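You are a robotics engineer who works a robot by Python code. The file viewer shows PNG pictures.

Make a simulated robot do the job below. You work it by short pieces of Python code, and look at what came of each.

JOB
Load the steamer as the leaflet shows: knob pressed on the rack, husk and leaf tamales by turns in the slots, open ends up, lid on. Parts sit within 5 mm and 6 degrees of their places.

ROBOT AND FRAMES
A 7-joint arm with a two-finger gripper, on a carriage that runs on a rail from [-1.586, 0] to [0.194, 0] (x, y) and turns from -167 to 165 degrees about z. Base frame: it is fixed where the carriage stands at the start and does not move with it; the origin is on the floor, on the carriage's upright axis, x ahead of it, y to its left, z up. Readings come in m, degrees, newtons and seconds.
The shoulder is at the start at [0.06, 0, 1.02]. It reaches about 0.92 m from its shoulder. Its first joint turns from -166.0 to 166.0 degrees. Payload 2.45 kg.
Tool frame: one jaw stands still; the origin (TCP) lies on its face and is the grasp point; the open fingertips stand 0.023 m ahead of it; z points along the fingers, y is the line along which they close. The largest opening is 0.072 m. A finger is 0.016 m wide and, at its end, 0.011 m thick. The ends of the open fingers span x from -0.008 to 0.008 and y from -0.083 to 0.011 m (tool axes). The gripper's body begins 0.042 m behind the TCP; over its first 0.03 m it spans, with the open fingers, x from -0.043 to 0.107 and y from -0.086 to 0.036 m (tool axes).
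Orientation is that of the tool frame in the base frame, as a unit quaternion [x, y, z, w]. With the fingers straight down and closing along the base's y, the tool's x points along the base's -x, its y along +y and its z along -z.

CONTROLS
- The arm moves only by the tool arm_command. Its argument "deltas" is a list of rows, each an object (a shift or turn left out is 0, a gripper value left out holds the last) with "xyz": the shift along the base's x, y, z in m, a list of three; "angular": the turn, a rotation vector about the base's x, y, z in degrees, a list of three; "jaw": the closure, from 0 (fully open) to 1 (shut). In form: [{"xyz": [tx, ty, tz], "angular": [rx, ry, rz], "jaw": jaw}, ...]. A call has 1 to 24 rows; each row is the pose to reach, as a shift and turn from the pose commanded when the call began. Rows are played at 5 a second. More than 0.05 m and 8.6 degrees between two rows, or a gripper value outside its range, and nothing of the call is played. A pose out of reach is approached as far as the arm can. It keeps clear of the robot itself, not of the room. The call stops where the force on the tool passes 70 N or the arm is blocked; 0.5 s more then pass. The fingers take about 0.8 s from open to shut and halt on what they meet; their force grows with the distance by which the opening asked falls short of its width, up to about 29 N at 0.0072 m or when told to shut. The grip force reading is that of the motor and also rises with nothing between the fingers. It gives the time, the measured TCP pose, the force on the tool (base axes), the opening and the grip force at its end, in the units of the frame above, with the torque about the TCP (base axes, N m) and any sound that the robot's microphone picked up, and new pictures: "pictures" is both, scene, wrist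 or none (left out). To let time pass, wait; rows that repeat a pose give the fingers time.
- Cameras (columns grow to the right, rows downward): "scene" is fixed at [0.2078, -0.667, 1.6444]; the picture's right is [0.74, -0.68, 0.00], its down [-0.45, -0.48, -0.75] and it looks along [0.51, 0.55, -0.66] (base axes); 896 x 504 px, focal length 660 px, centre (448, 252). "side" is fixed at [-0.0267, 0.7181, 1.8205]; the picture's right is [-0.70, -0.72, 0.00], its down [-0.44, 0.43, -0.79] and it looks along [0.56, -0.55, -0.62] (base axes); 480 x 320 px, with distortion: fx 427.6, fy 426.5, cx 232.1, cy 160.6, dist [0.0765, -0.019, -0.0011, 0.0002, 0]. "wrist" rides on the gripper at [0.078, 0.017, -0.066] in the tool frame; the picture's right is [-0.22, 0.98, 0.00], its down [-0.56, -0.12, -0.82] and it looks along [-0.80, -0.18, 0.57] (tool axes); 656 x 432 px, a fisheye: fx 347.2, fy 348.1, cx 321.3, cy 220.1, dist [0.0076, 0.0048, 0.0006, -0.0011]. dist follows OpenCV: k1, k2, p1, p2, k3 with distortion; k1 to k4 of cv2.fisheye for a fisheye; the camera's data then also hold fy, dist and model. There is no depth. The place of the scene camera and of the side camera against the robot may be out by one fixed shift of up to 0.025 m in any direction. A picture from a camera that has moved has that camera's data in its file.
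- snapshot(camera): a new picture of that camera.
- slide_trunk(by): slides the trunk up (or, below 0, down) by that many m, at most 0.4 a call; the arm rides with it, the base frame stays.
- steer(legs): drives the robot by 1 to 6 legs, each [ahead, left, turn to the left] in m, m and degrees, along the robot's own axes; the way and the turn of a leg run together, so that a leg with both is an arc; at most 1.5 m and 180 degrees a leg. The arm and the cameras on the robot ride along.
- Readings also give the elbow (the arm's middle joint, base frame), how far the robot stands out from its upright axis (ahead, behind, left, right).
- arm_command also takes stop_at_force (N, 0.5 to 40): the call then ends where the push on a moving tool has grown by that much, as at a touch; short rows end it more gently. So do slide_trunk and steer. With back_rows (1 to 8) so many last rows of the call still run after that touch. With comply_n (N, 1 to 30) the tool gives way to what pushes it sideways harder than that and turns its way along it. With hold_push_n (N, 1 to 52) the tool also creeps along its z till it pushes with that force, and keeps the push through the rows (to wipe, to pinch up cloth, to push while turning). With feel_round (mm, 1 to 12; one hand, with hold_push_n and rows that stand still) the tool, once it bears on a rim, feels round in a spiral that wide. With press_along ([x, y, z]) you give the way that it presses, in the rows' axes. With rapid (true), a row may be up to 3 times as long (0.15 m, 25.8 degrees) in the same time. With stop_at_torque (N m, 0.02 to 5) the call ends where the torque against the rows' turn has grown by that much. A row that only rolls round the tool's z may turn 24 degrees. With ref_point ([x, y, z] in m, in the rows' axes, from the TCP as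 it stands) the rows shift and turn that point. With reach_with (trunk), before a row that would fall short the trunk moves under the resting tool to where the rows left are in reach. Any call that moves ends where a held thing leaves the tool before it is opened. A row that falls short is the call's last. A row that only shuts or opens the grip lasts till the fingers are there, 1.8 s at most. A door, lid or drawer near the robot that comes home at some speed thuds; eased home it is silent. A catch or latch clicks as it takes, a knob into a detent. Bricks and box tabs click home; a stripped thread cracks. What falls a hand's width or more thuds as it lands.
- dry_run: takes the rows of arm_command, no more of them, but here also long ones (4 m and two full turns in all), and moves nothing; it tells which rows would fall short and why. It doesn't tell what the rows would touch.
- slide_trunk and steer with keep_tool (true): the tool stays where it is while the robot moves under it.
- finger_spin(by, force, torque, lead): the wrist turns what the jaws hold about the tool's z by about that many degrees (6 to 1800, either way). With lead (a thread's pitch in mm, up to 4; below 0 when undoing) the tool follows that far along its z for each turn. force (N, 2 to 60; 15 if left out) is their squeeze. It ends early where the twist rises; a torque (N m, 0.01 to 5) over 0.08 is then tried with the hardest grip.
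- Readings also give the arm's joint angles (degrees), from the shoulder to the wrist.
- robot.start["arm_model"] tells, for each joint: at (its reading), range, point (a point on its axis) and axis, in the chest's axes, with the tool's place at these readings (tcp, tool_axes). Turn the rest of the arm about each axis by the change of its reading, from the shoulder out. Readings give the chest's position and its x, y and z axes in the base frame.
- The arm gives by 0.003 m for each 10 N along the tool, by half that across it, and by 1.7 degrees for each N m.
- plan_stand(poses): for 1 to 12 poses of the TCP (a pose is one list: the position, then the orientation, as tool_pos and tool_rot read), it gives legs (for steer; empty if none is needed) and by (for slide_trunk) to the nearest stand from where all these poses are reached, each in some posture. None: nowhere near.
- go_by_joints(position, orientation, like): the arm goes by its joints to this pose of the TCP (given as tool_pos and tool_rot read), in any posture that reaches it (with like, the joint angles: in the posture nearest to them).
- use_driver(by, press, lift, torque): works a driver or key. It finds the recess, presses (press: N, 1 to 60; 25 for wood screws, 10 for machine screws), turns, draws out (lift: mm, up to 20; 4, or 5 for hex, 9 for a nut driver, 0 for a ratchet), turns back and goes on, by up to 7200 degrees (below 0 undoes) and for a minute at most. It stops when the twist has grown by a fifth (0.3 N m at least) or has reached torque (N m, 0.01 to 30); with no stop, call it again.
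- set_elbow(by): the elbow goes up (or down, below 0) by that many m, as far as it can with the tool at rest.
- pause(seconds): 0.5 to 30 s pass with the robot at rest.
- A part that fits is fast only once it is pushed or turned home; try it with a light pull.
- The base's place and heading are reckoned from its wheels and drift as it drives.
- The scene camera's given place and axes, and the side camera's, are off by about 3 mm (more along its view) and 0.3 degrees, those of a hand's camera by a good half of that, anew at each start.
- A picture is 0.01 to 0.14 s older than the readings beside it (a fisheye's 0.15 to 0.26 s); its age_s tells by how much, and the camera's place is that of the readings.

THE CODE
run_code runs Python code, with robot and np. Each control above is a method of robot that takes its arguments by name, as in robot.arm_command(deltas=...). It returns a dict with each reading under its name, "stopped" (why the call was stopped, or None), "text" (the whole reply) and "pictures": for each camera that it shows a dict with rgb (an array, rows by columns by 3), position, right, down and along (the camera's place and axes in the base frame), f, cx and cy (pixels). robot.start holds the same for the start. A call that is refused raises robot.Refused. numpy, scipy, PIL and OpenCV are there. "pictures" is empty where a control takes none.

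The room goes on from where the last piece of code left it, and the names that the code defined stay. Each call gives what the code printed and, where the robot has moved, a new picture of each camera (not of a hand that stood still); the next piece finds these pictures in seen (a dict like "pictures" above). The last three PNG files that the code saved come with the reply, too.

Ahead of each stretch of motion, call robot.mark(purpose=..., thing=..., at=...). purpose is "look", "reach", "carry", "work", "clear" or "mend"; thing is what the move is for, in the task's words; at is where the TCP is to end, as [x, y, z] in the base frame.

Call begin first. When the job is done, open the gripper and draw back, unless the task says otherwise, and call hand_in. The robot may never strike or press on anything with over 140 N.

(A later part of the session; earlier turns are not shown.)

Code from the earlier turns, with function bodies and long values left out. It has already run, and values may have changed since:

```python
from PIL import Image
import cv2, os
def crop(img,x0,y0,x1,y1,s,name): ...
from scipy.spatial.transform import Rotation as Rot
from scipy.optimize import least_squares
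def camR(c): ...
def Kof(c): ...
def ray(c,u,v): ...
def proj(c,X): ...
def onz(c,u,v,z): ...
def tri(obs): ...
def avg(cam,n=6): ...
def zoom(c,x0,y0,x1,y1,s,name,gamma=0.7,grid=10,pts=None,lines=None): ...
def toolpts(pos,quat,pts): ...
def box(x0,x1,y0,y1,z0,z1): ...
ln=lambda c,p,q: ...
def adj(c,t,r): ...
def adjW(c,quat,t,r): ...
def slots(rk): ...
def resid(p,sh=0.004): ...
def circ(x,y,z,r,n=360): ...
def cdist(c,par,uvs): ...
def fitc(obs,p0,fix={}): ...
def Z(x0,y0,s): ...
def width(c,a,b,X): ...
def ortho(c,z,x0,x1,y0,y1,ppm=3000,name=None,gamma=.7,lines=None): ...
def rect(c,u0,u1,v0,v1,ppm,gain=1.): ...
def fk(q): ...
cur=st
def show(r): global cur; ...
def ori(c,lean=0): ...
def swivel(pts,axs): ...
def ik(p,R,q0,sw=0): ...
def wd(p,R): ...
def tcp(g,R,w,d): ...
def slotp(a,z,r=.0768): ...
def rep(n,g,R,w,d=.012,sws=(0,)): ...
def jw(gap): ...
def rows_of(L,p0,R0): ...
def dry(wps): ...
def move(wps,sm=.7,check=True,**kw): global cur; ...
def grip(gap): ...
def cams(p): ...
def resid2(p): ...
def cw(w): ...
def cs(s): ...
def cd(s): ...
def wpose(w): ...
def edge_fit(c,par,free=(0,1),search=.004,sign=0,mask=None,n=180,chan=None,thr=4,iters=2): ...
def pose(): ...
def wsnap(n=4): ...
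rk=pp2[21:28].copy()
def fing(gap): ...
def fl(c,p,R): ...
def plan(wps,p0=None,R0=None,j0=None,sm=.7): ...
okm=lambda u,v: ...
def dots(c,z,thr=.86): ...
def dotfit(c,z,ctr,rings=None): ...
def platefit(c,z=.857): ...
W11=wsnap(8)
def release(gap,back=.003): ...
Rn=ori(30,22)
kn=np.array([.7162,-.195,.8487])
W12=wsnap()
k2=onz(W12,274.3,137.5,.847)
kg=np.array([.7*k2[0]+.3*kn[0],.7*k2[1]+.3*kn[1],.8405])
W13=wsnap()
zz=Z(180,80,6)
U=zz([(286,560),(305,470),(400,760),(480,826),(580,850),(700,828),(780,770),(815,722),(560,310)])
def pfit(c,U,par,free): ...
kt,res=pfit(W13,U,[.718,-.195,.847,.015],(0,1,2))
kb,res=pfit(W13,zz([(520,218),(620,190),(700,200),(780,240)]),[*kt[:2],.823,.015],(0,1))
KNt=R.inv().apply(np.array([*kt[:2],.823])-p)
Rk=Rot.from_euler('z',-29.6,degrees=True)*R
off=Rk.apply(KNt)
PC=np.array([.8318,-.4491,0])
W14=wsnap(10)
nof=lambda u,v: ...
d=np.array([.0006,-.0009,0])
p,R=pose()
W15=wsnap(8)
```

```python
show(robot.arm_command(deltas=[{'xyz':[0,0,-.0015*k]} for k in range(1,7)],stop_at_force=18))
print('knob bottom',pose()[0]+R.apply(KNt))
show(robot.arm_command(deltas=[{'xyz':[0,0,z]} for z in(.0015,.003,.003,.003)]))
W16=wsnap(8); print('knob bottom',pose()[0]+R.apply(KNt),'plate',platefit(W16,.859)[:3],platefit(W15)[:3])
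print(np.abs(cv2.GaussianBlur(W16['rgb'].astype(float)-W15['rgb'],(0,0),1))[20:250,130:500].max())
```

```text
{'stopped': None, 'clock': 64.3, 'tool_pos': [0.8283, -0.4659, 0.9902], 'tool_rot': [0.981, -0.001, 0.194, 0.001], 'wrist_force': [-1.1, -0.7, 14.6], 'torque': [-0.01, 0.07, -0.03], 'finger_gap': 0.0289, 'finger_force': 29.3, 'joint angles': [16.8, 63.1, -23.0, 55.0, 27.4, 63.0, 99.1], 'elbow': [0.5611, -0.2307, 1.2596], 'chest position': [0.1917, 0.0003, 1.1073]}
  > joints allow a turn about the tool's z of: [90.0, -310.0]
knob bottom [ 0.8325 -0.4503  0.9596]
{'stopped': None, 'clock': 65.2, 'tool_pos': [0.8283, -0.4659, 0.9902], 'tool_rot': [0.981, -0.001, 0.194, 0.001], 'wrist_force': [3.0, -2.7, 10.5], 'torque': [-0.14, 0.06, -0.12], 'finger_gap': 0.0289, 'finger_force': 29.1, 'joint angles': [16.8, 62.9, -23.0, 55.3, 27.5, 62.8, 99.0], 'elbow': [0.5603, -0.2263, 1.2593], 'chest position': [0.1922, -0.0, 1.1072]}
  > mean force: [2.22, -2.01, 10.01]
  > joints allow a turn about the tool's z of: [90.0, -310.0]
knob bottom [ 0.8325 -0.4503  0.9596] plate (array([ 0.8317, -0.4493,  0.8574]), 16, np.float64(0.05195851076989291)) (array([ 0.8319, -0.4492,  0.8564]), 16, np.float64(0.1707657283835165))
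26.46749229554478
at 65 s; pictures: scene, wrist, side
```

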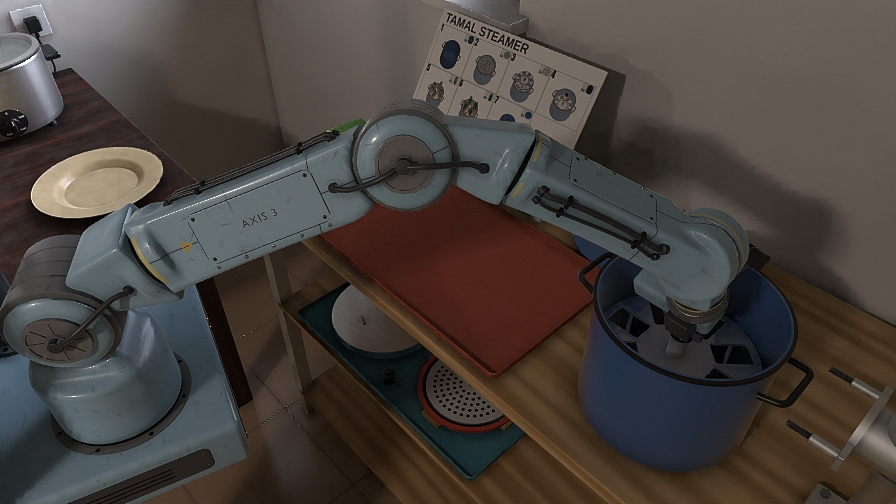

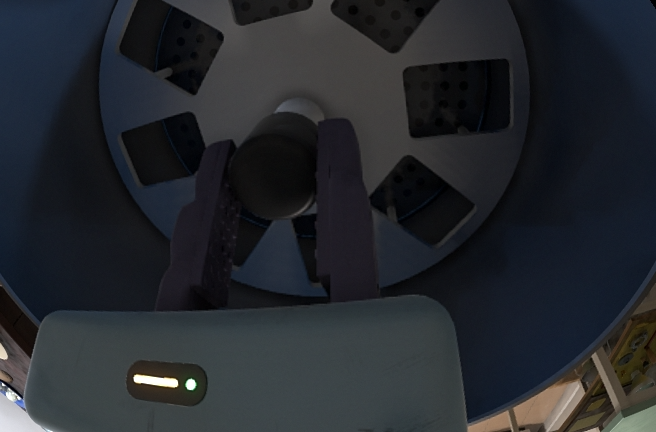

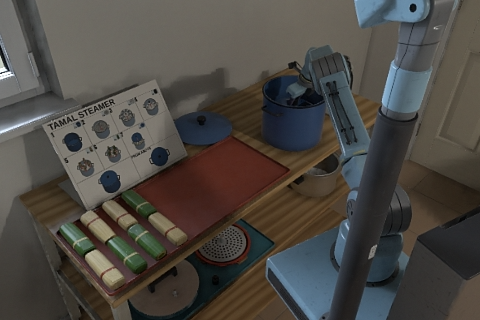

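```python
show(robot.arm_command(deltas=[{'xyz':[0,0,z]} for z in(.003,.006,.008,.0095,.0095,.0095)]))
W16=wsnap(8); print('knob bottom',pose()[0]+R.apply(KNt),'plate',platefit(W16,.859)[:3])
```

```text
{'stopped': None, 'clock': 66.5, 'tool_pos': [0.8289, -0.4648, 0.9935], 'tool_rot': [0.982, 0.0, 0.188, -0.002], 'wrist_force': [-0.7, 0.0, -3.5], 'torque': [-0.04, 0.02, -0.01], 'finger_gap': 0.0289, 'finger_force': 29.1, 'joint angles': [16.8, 63.0, -23.3, 54.6, 26.6, 64.2, 99.3], 'elbow': [0.5603, -0.2263, 1.2593], 'chest position': [0.191, 0.0004, 1.1077]}
  > mean force: [-0.26, 0.09, -4.13]
  > joints allow a turn about the tool's z of: [90.0, -310.0]
knob bottom [ 0.8331 -0.4492  0.9622] plate (array([ 0.8309, -0.4472,  0.8604]), 15, np.float64(0.1688968212677222))
at 67 s; pictures: scene, wrist, side
```

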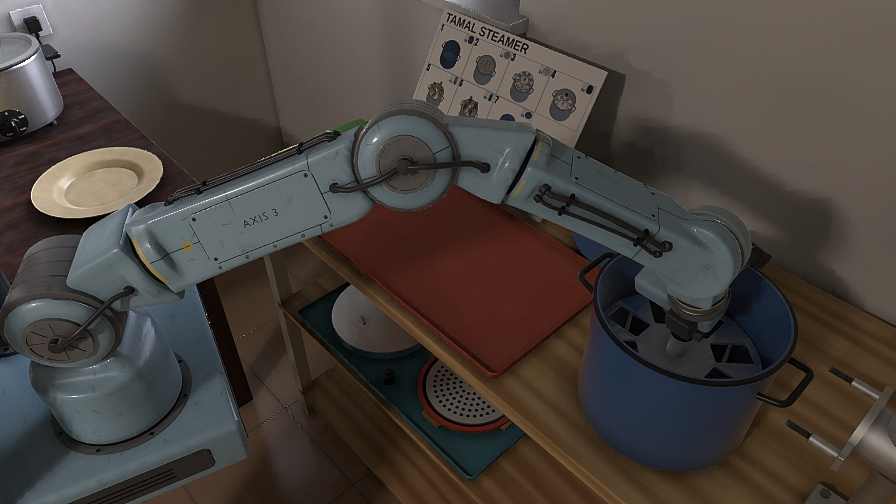

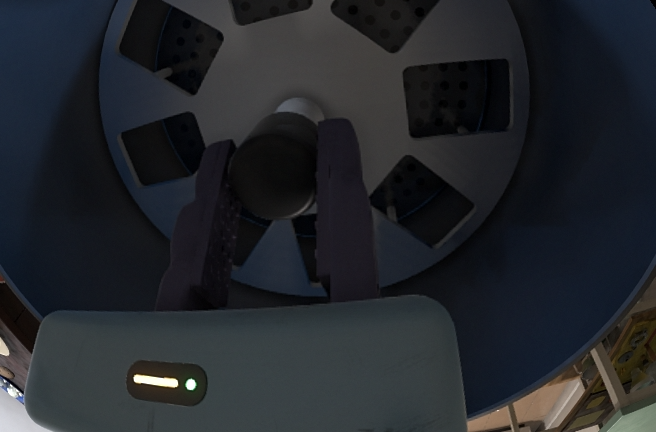

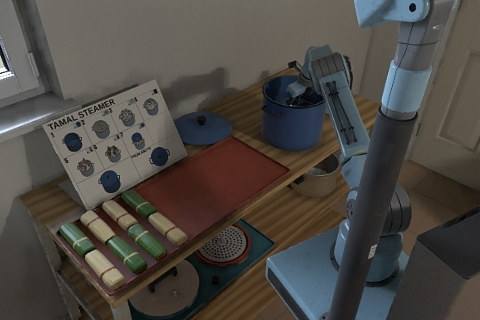

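```python
show(robot.arm_command(deltas=[{'xyz':[0,-.0008,-.002]},{'xyz':[0,-.0012,-.0035]},{'xyz':[0,-.0012,-.0042]}]))
robot.mark(purpose='clear',thing='knob',at=[.83,-.47,1.07])
release(.046)
W17=wsnap(10); nof=lambda u,v: not(v>292 or (110<u<230 and v>130) or (310<u<385 and v>110))
print('disc',edge_fit(W17,[*PC[:2],.923,.1127],(0,1,2),search=.003,sign=-1,thr=1,mask=nof)[::2]); print(platefit(W17)[:3])
zoom(W17,60,0,600,310,3,'a.png',grid=20,gamma=.5,lines=[proj(W17,s[[0,1,2,3,0]]) for s in slots(rk)])
POT=np.array([.832,-.4495,0])
def route(g,cp,lp,S,cs_,cg,slot,cslot,lean):
    h=.10; W=[(tcp([g[0],g[1],.90],ori(cp,lp),.05,.012),ori(cp,lp)),(tcp([g[0],g[1],.839],ori(cp,lp),.05,.012),ori(cp,lp)),(tcp([g[0],g[1],.90],ori(cp,lp),.05,.012),ori(cp,lp)),
    (tcp([(g[0]+S[0])/2,(g[1]+S[1])/2,.97],ori((cp+cs_)/2,lp+45),.05,.012),ori((cp+cs_)/2,lp+45)),
    (tcp([*S,.96],ori(cs_,lp+90),.044,.012),ori(cs_,lp+90)),(tcp([*S,.823+h],ori(cs_,lp+90),.044,.012),ori(cs_,lp+90)),
    (tcp([*S,1.0],ori(cs_,55),.05,.012),ori(cs_,55)),(tcp([*S,1.0],ori(cg,lean),.04,.012),ori(cg,lean)),(tcp([*S,.945],ori(cg,lean),.03,.012),ori(cg,lean)),
    (tcp([.8,-.15,1.16],ori((cg+cslot)/2,lean),.03,.012),ori((cg+cslot)/2,lean)),(tcp([.83,-.40,1.16],ori(cslot,lean),.03,.012),ori(cslot,lean)),
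    (tcp(slotp(slot,1.11),ori(cslot,lean),.026,.012),ori(cslot,lean)),(tcp(slotp(slot,.979),ori(cslot,lean),.026,.012),ori(cslot,lean))]
    return W
p,R=pose(); W_=[(p+[0,0,.08],R),(np.array([.8,-.2,1.07]),ori(0,10))]
for S,c_ in(((.78,.15),45),((.80,.1),30),((.85,.05),45),((.78,.2),0)):
    print(S,c_,dry(W_+route((.785,.23),0,0,S,c_,c_+90,0,0,42)))
print('direct',dry(W_+route((.785,.23),0,0,(.8,.1),90,0,0,0,42)))
print('N',dry(W_+route((.785,.23),0,0,(.8,.0),-90,0,0,0,42)))
```

```text
{'stopped': None, 'clock': 67.4, 'tool_pos': [0.8293, -0.4666, 0.9906], 'tool_rot': [0.982, 0.0, 0.191, -0.001], 'wrist_force': [-0.4, 0.2, -1.9], 'torque': [-0.14, -0.12, 0.0], 'finger_gap': 0.0289, 'finger_force': 29.1, 'joint angles': [16.9, 63.2, -23.1, 54.6, 27.0, 63.6, 99.1], 'elbow': [0.5598, -0.2308, 1.2596], 'chest position': [0.1909, 0.0005, 1.1078]}
  > joints allow a turn about the tool's z of: [90.0, -310.0]
{'stopped': None, 'clock': 67.9, 'tool_pos': [0.828, -0.4679, 0.9902], 'tool_rot': [0.981, 0.001, 0.192, -0.002], 'wrist_force': [0.5, 0.1, -0.9], 'torque': [-0.01, -0.03, 0.02], 'finger_gap': 0.0458, 'finger_force': 0.1, 'joint angles': [16.9, 63.1, -23.0, 54.9, 27.1, 63.4, 99.0], 'elbow': [0.5598, -0.2308, 1.2596], 'chest position': [0.1908, 0.0005, 1.1078]}
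  > mean force: [-0.23, -1.08, -0.09]
  > joints allow a turn about the tool's z of: [90.0, -310.0]
disc (array([ 0.8313, -0.4493,  0.9226,  0.1127]), (75, 73, np.float64(0.14)))
(array([ 0.8317, -0.4496,  0.8571]), 15, np.float64(0.1237156792854438))
(0.78, 0.15) 45 every row is in reach
(0.8, 0.1) 30 every row is in reach
(0.85, 0.05) 45 every row is in reach
(0.78, 0.2) 0 every row is in reach
direct every row is in reach
N would fall short: row 7, 8, 9, 10 (row 7: joint 2, 7 at its end (1 is at the shoulder); short by 0.078 m and 54.0 degrees; another posture of the arm reaches the last pose; with reach_with the robot looks for a place from which the rows are in reach)
at 68 s; pictures: scene, wrist, side, a.png
```

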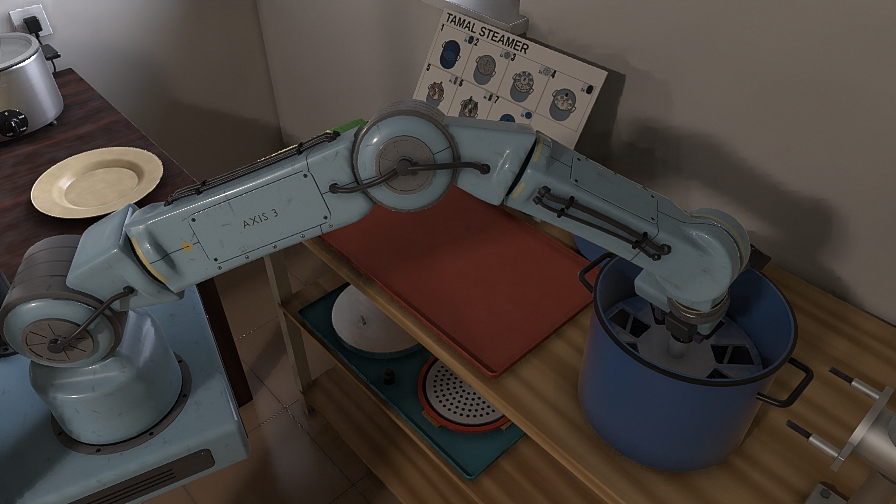

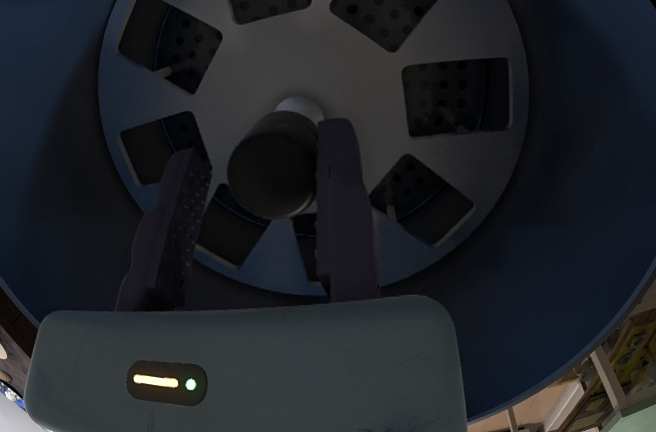

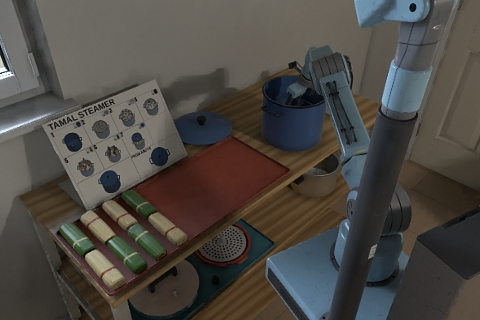

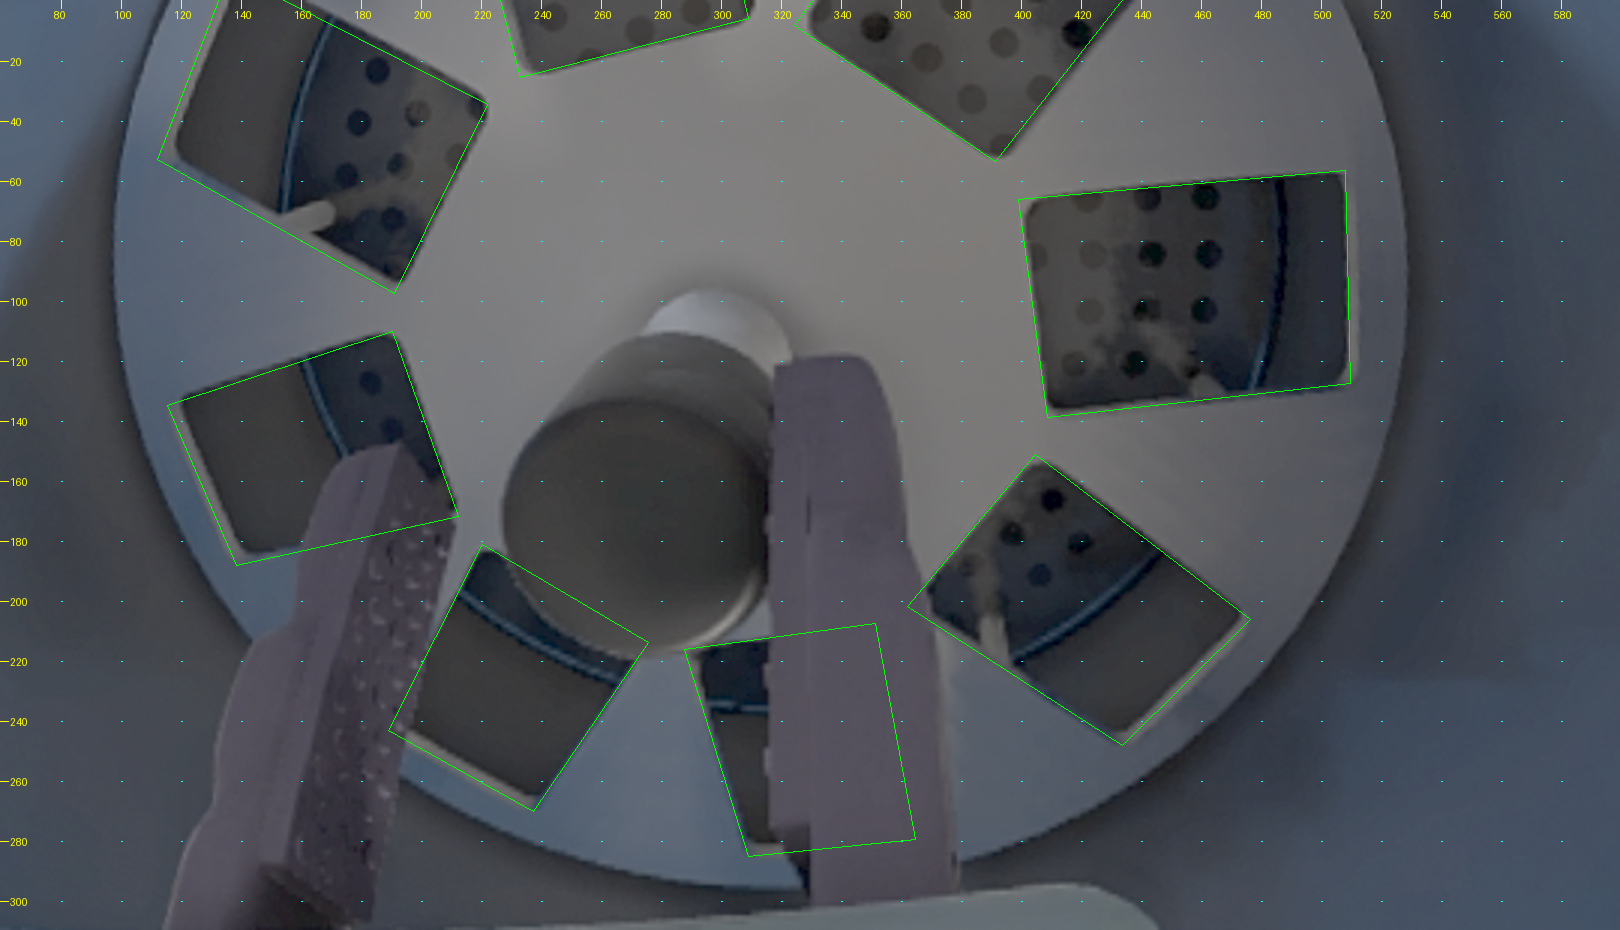

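```python
POT=np.array([.8317,-.4497,0]); rk[:4]=[*POT[:2],.9226,.2]
p,R=pose(); y=R.apply([0,1,0]); Rt=ori(0,-10); g=np.array([.768,.230,.839]); pre=tcp(g+[0,0,.055],Rt,.056,.012)
robot.mark(purpose='reach',thing='husk tamale',at=list(tcp(g,Rt,.048,.012)))
move([(p+y*.005+[0,0,.004],R,None,.006),(p+y*.006+[0,0,.075],R,.05,.035),([.82,-.38,1.08],ori(0,18),.056),([.79,-.1,1.06],ori(0,3)),(pre+[0,-.02,.04],Rt),(pre,Rt,None,.02)])
W18=wsnap()
def tam(x0,y,z=.837,w=.044): return np.array([[x0,y-w/2,z],[x0+.14,y-w/2,z],[x0+.14,y+w/2,z],[x0,y+w/2,z],[x0,y-w/2,z]])
ortho(W18,.845,.64,.92,.14,.50,name='a.png',ppm=3500,lines=[tam(x,y) for x in(.683,.833) for y in(.23,.301,.371,.441)])
```

```text
{'stopped': None, 'clock': 73.7, 'tool_pos': [0.7722, 0.1992, 0.9074], 'tool_rot': [0.996, -0.001, -0.089, 0.0], 'wrist_force': [-0.1, -0.7, -0.4], 'torque': [0.05, -0.02, 0.01], 'finger_gap': 0.0551, 'finger_force': 0.0, 'joint angles': [-54.7, 59.7, -31.6, 83.9, 18.3, 67.6, 156.6], 'elbow': [0.5445, 0.2044, 1.2849], 'chest position': [0.1904, -0.0008, 1.1075]}
  > joints allow a turn about the tool's z of: [90.0, -360.0]
  rows 26 err mm [ 0.4  0.5 -0.4] deg [-0.    0.24 -0.07]
at 74 s; pictures: scene, wrist, side, a.png
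```

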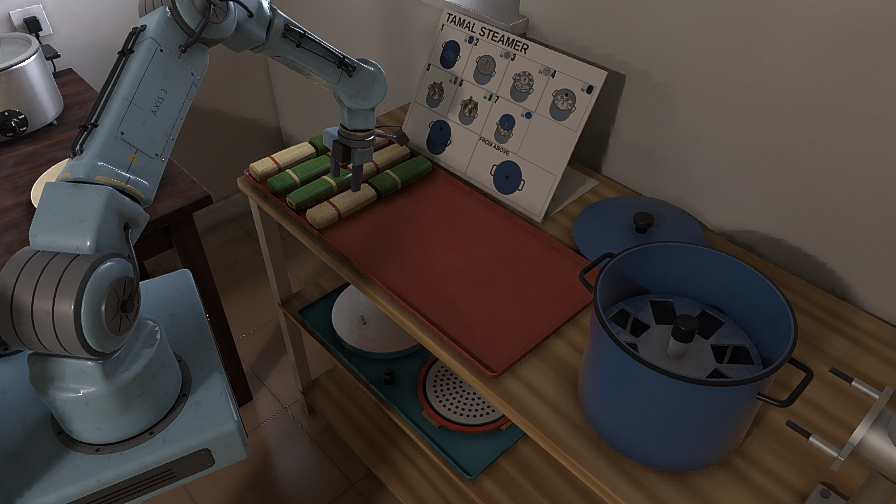

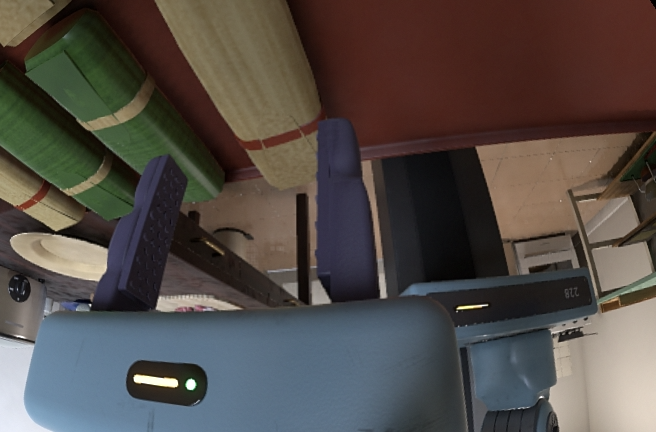

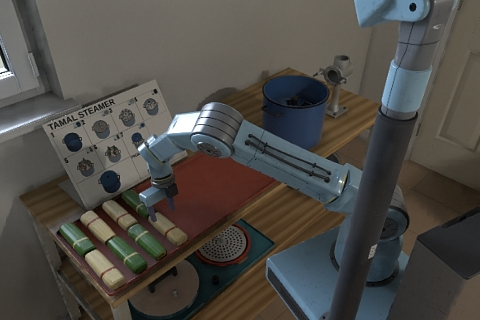

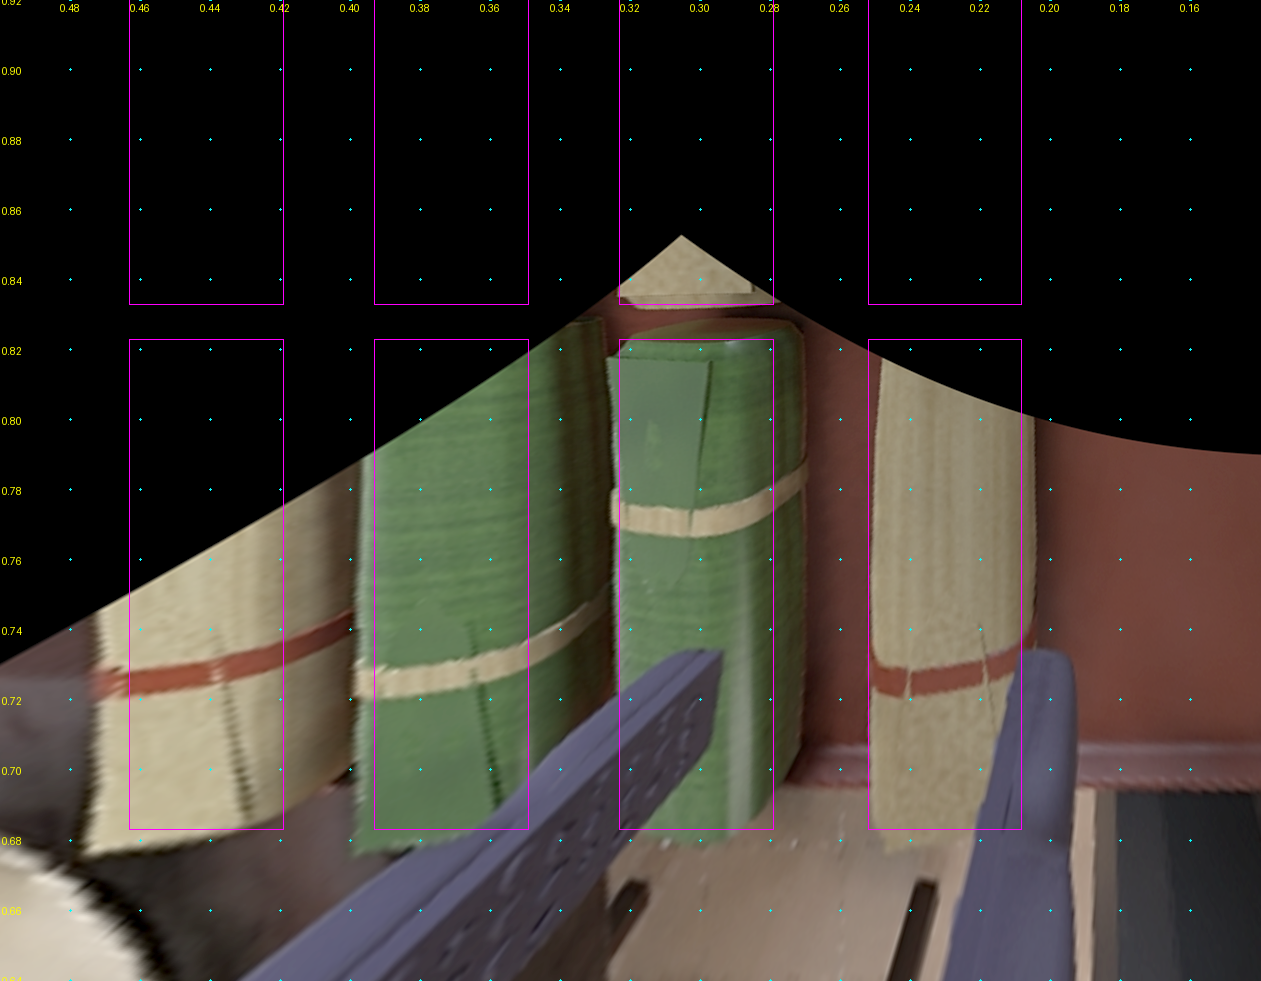

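```python
g=np.array([.768,.2295,.8385])
move([(tcp(g+[0,0,.012],Rt,.053,.012),Rt,.056,.02),(tcp(g,Rt,.047,.012),Rt,.056,.008)])
grip(.036)
W19=wsnap(); zoom(W19,0,0,656,330,2,'a.png',grid=20)
```

```text
{'stopped': None, 'clock': 75.4, 'tool_pos': [0.7724, 0.2027, 0.8516], 'tool_rot': [0.996, -0.001, -0.089, 0.0], 'wrist_force': [0.2, -0.5, 0.6], 'torque': [-0.04, 0.05, 0.0], 'finger_gap': 0.0551, 'finger_force': 0.1, 'joint angles': [-54.0, 65.4, -29.9, 82.4, 22.7, 62.9, 156.9], 'elbow': [0.5614, 0.209, 1.2448], 'chest position': [0.1904, -0.0008, 1.1075]}
  > joints allow a turn about the tool's z of: [80.0, -360.0]
  rows 8 err mm [ 0.9  0.4 -0.2] deg [ 0.01  0.25 -0.06]
{'stopped': None, 'clock': 76.2, 'tool_pos': [0.7722, 0.2031, 0.8516], 'tool_rot': [0.996, -0.001, -0.087, 0.003], 'wrist_force': [0.8, 0.1, 0.5], 'torque': [0.01, -0.01, 0.0], 'finger_gap': 0.0445, 'finger_force': 24.3, 'joint angles': [-54.3, 65.3, -30.2, 82.6, 22.8, 62.4, 157.2], 'elbow': [0.5593, 0.214, 1.2479], 'chest position': [0.1904, -0.0008, 1.1075]}
  > mean force: [0.02, 0.47, 0.1]
  > joints allow a turn about the tool's z of: [80.0, -360.0]
at 76 s; pictures: scene, wrist, side, a.png
```

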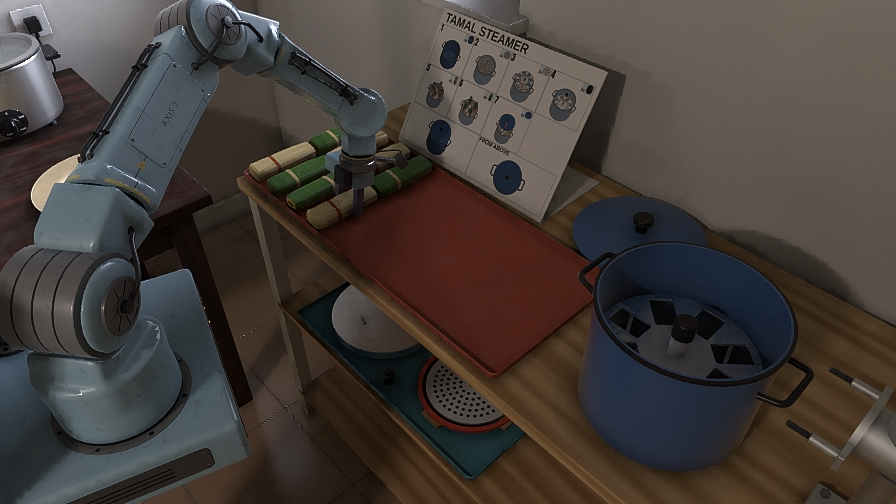

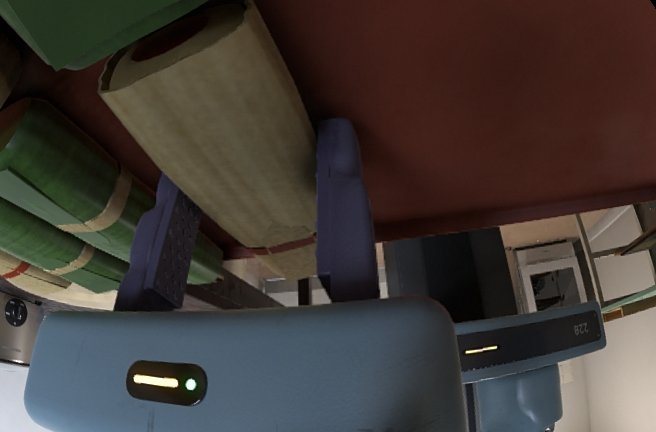

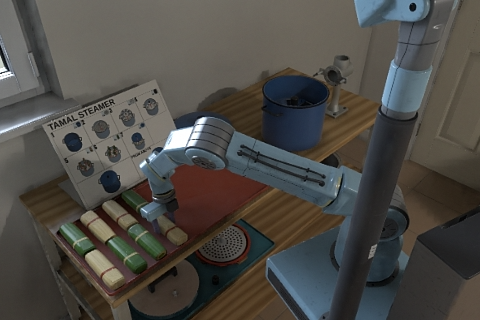

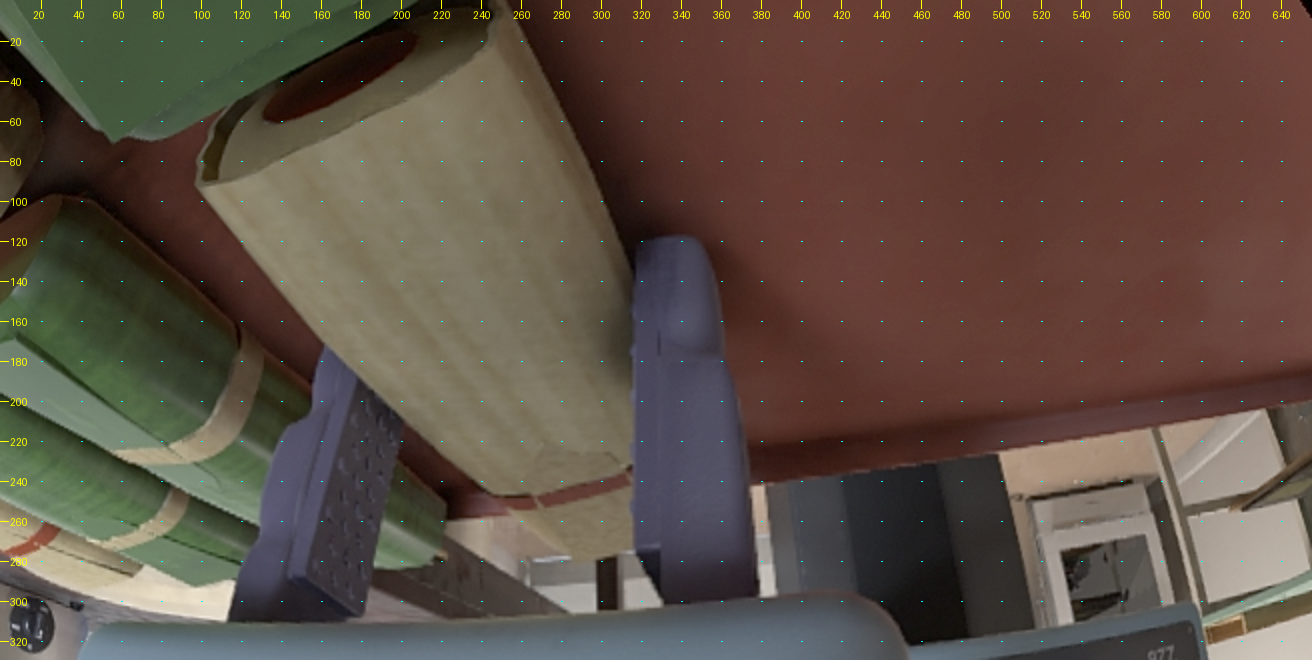

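```python
p,R=pose(); w=cur['finger_gap']; BT=R.inv().apply(np.array([.683,p[1]+w/2,.837])-p); print(BT)
Sd=np.array([.81,.04,0]); Rs=ori(105,80)
robot.mark(purpose='carry',thing='husk tamale',at=list(Sd+[0,0,.823]-Rs.apply(BT)))
move([(p+[0,0,.045],Rt,None,.02),(tcp([.79,.15,.95],ori(55,28),w,.012),ori(55,28)),(Sd+[0,0,.85]-Rs.apply(BT),Rs),(Sd+[0,0,.831]-Rs.apply(BT),Rs,None,.012)])
def tbox(b,R3,L=.14,w=.045,t=.028):
    "b: bottom centre; R3 columns: width axis, thickness axis, up"
    return [b+np.array(l)@R3.T for l in box(-w/2,w/2,-t/2,t/2,0,L)]
def Rz(a): return Rot.from_euler('z',a,degrees=True).as_matrix()
def look(b,a,half=45):
    S=cs(avg('scene')); D=cd(avg('side')); W=wsnap(); B=tbox(b,Rz(a))
    for c,n,h,s in((S,'a.png',half+15,8),(D,'b.png',half-10,13)):
        u,v=proj(c,b+[0,0,.07])[0].astype(int); zoom(c,u-h,v-h,u+h,v+h,s,n,lines=[proj(c,l) for l in B])
    im=Image.new('RGB',(1870,960)); im.paste(Image.open('a.png'),(0,0)); im.paste(Image.open('b.png'),(960,0)); os.remove('b.png'); im.resize((1402,720)).save('a.png')
    zoom(W,0,0,656,330,2,'c.png',grid=20,lines=[proj(W,np.concatenate([np.linspace(l[i],l[i+1],12) for i in range(len(l)-1)])) for l in B])
    return S,D,W
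p,R=pose(); b=p+R.apply(BT); print(b); S20,D20,W20=look(b,15)
```

```text
[-0.0842 -0.0222  0.0282]
{'stopped': None, 'clock': 82.1, 'tool_pos': [0.8353, 0.0315, 0.9207], 'tool_rot': [0.465, 0.609, 0.39, -0.511], 'wrist_force': [0.3, 0.5, -1.2], 'torque': [-0.02, -0.03, 0.0], 'finger_gap': 0.0445, 'finger_force': 24.3, 'joint angles': [15.7, 83.8, 44.9, 62.7, -4.9, 97.4, 26.0], 'elbow': [0.6123, -0.2032, 1.1227], 'chest position': [0.1909, -0.0011, 1.1067]}
  > joints allow a turn about the tool's z of: [210.0, -230.0]
  rows 25 err mm [-0.5  1.4  0.4] deg [-0.02 -0.04  0.33]
[0.8096 0.0412 0.8313]
at 82 s; pictures: scene, wrist, side, a.png, c.png
```

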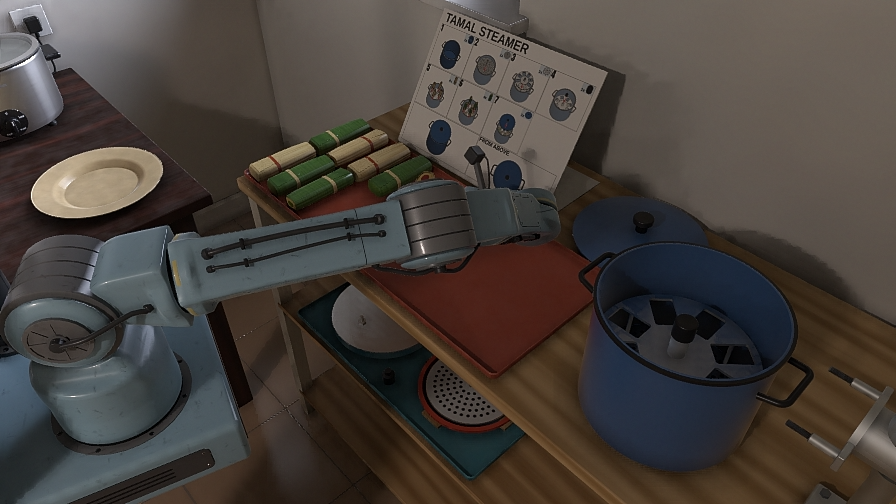

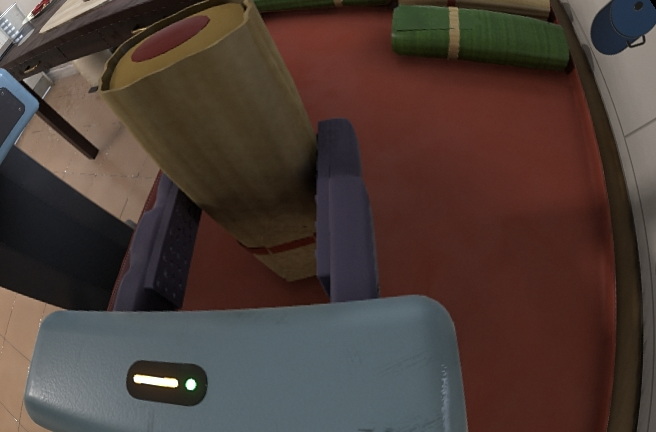

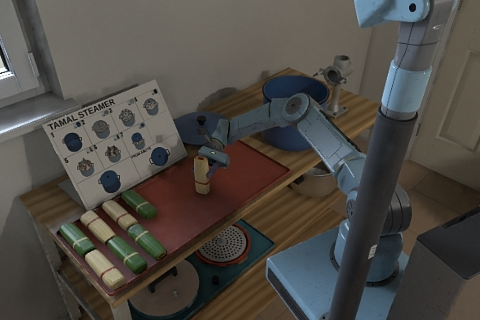

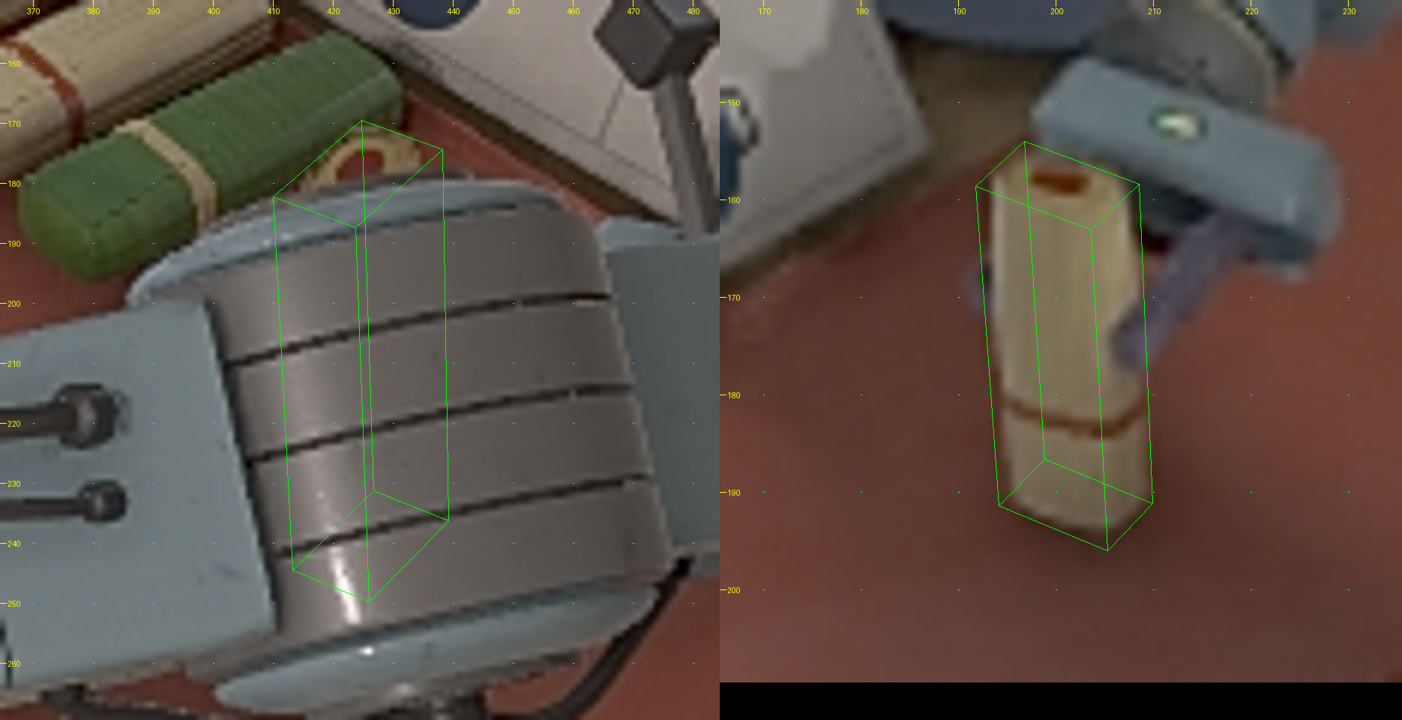

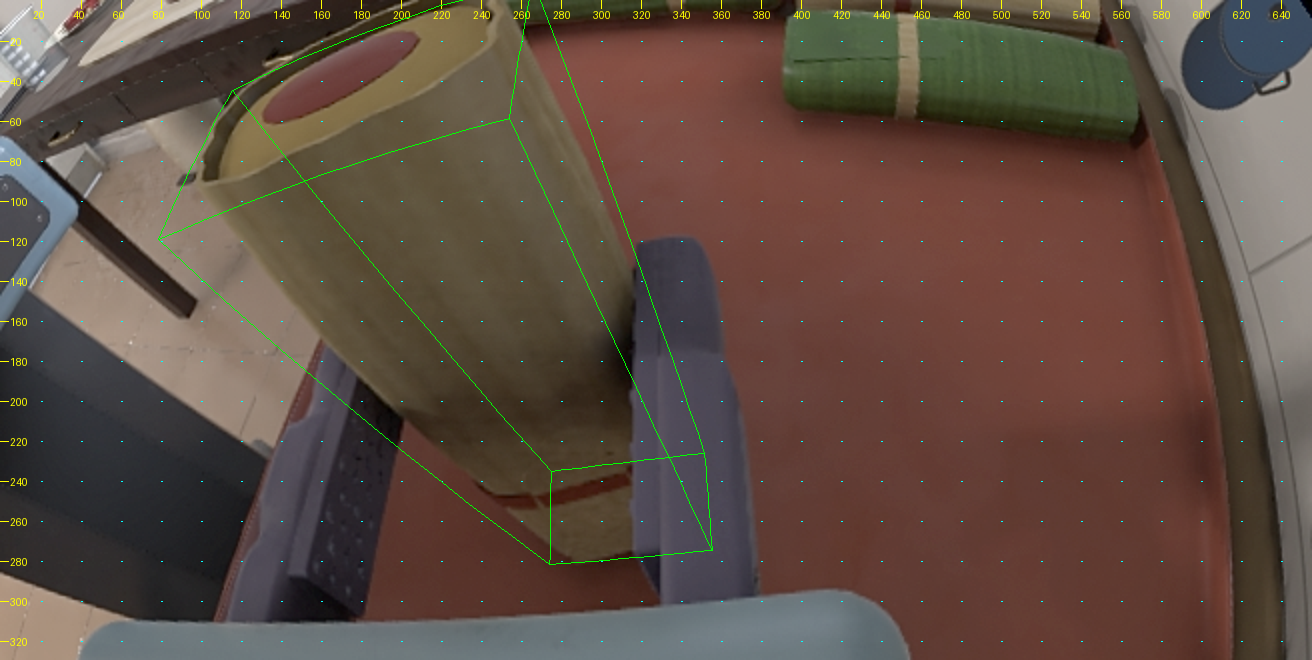

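```python
r=show(robot.arm_command(deltas=[{'xyz':[0,0,-.002*k]} for k in range(1,10)],stop_at_force=2.5))
p,R=pose(); b=p+R.apply(BT); print(b)
if r['stopped']:
    Wa=wsnap(); release(.058); Wb=wsnap()
    Image.fromarray(np.vstack([Wa['rgb'][:310,60:400],Wb['rgb'][:310,60:400]])).resize((680,1240)).save('a.png')
```

```text
{'stopped': "stopped in row 7: the force on the tool changed by as much as was asked; the commanded pose now lies on the row's line, as far along as the tool got", 'clock': 84.0, 'tool_pos': [0.8366, 0.0303, 0.9103], 'tool_rot': [0.465, 0.609, 0.39, -0.512], 'wrist_force': [-0.3, 0.7, 0.0], 'torque': [-0.01, -0.01, 0.0], 'finger_gap': 0.0445, 'finger_force': 24.5, 'joint angles': [15.3, 84.9, 44.5, 61.6, -5.2, 97.7, 25.4], 'elbow': [0.6128, -0.2002, 1.1144], 'chest position': [0.1908, -0.0011, 1.1067]}
  > joints allow a turn about the tool's z of: [210.0, -230.0]
  > stopped in row 7: the force on the tool changed by as much as was asked; the commanded pose now lies on the row's line, as far along as the tool got
[0.8103 0.0406 0.8209]
{'stopped': None, 'clock': 84.7, 'tool_pos': [0.8367, 0.0303, 0.9103], 'tool_rot': [0.464, 0.608, 0.39, -0.512], 'wrist_force': [1.1, 0.6, 0.2], 'torque': [0.01, 0.05, -0.05], 'finger_gap': 0.0577, 'finger_force': 0.0, 'joint angles': [15.3, 84.9, 44.5, 61.6, -5.2, 97.7, 25.4], 'elbow': [0.6128, -0.2002, 1.1144], 'chest position': [0.1909, -0.0011, 1.1067]}
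  > mean force: [0.26, 0.06, 0.21]
  > joints allow a turn about the tool's z of: [210.0, -230.0]
at 85 s; pictures: scene, wrist, side, a.png
```

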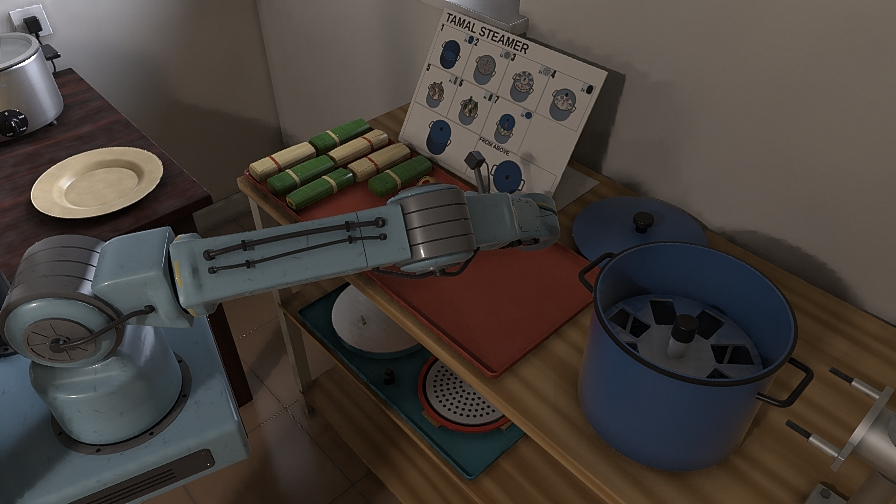

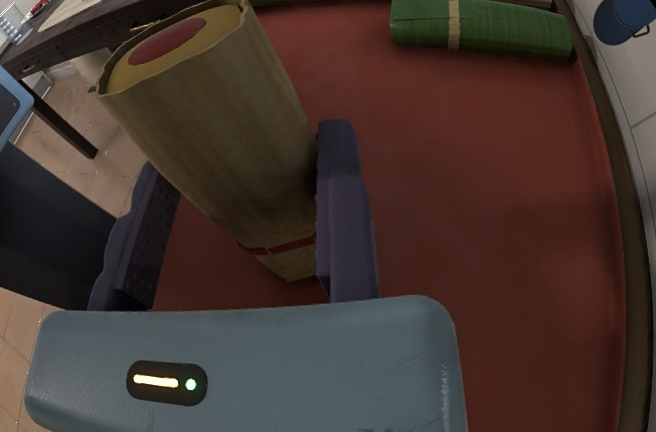

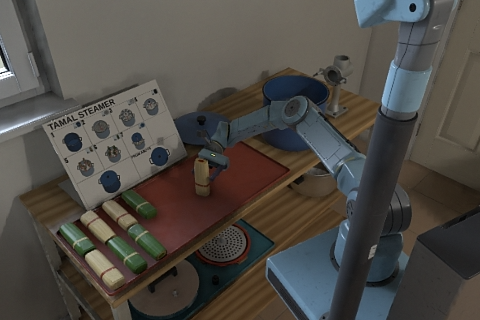

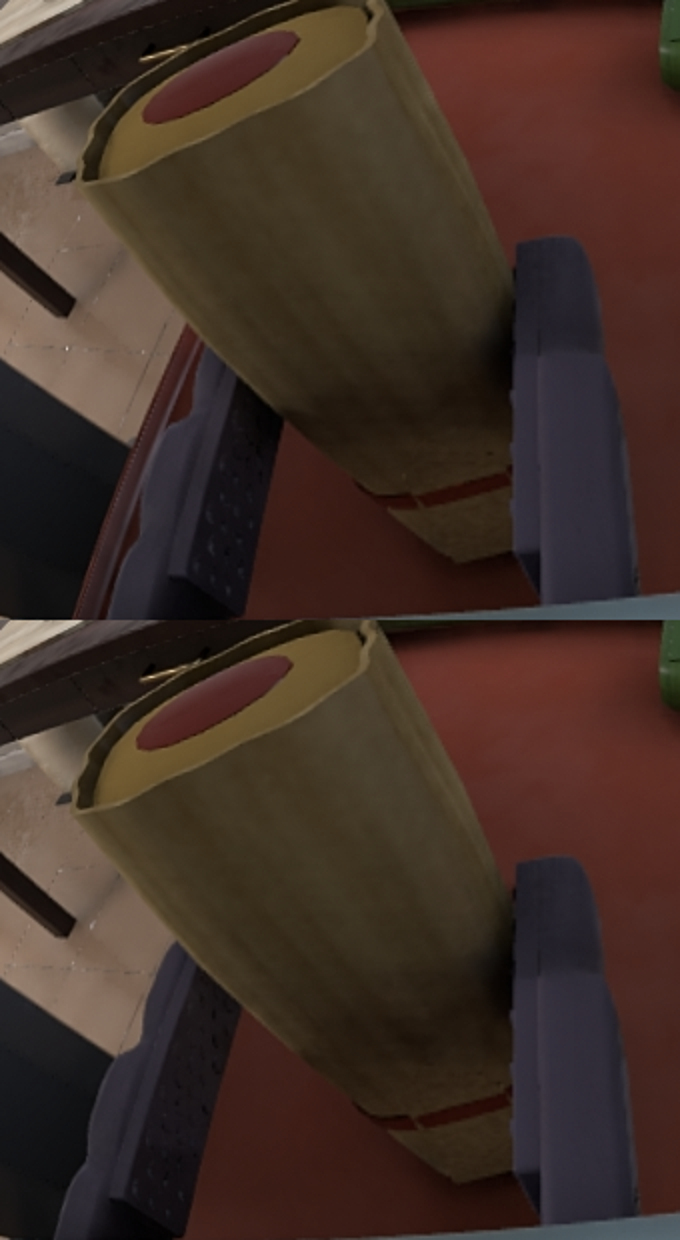

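```python
def over_top(b,cs_,cg,lean,l0):
    p,R=pose(); y=R.apply([0,1,0]); Rg=ori(cg,lean); top=np.array([b[0],b[1],0]); Rm=ori(cs_,l0-15)
    robot.mark(purpose='reach',thing=THING,at=list(tcp(top+[0,0,.943],Rg,.03,.012)))
    return move([(p+y*.006+[0,0,.003],R,None,.006),(tcp(top+[0,0,.992],Rm,.058,.012),Rm,None,.035),(tcp(top+[0,0,1.0],ori((cs_+cg)/2,(l0-15+lean)/2),.054,.012),ori((cs_+cg)/2,(l0-15+lean)/2),.054),(tcp(top+[0,0,.988],Rg,.046,.012),Rg,.048)])
THING='husk tamale'
over_top(b,105,15,42,80)
b[2]=.8225; S21,D21,W21=look(b,15)
```

```text
{'stopped': None, 'clock': 88.8, 'tool_pos': [0.8095, 0.0118, 0.9988], 'tool_rot': [0.925, 0.123, 0.356, -0.046], 'wrist_force': [-0.9, 0.3, 0.1], 'torque': [-0.01, -0.02, 0.03], 'finger_gap': 0.0484, 'finger_force': 0.1, 'joint angles': [29.6, 58.5, 65.6, 118.7, 67.9, -42.4, 95.4], 'elbow': [0.526, -0.2407, 1.3038], 'chest position': [0.1908, 0.0001, 1.1059]}
  > joints allow a turn about the tool's z of: [80.0, -360.0]
  rows 19 err mm [-0.8 -0.9  0.4] deg [-0.15 -0.08  0.1 ]
at 89 s; pictures: scene, wrist, side, a.png, c.png
```

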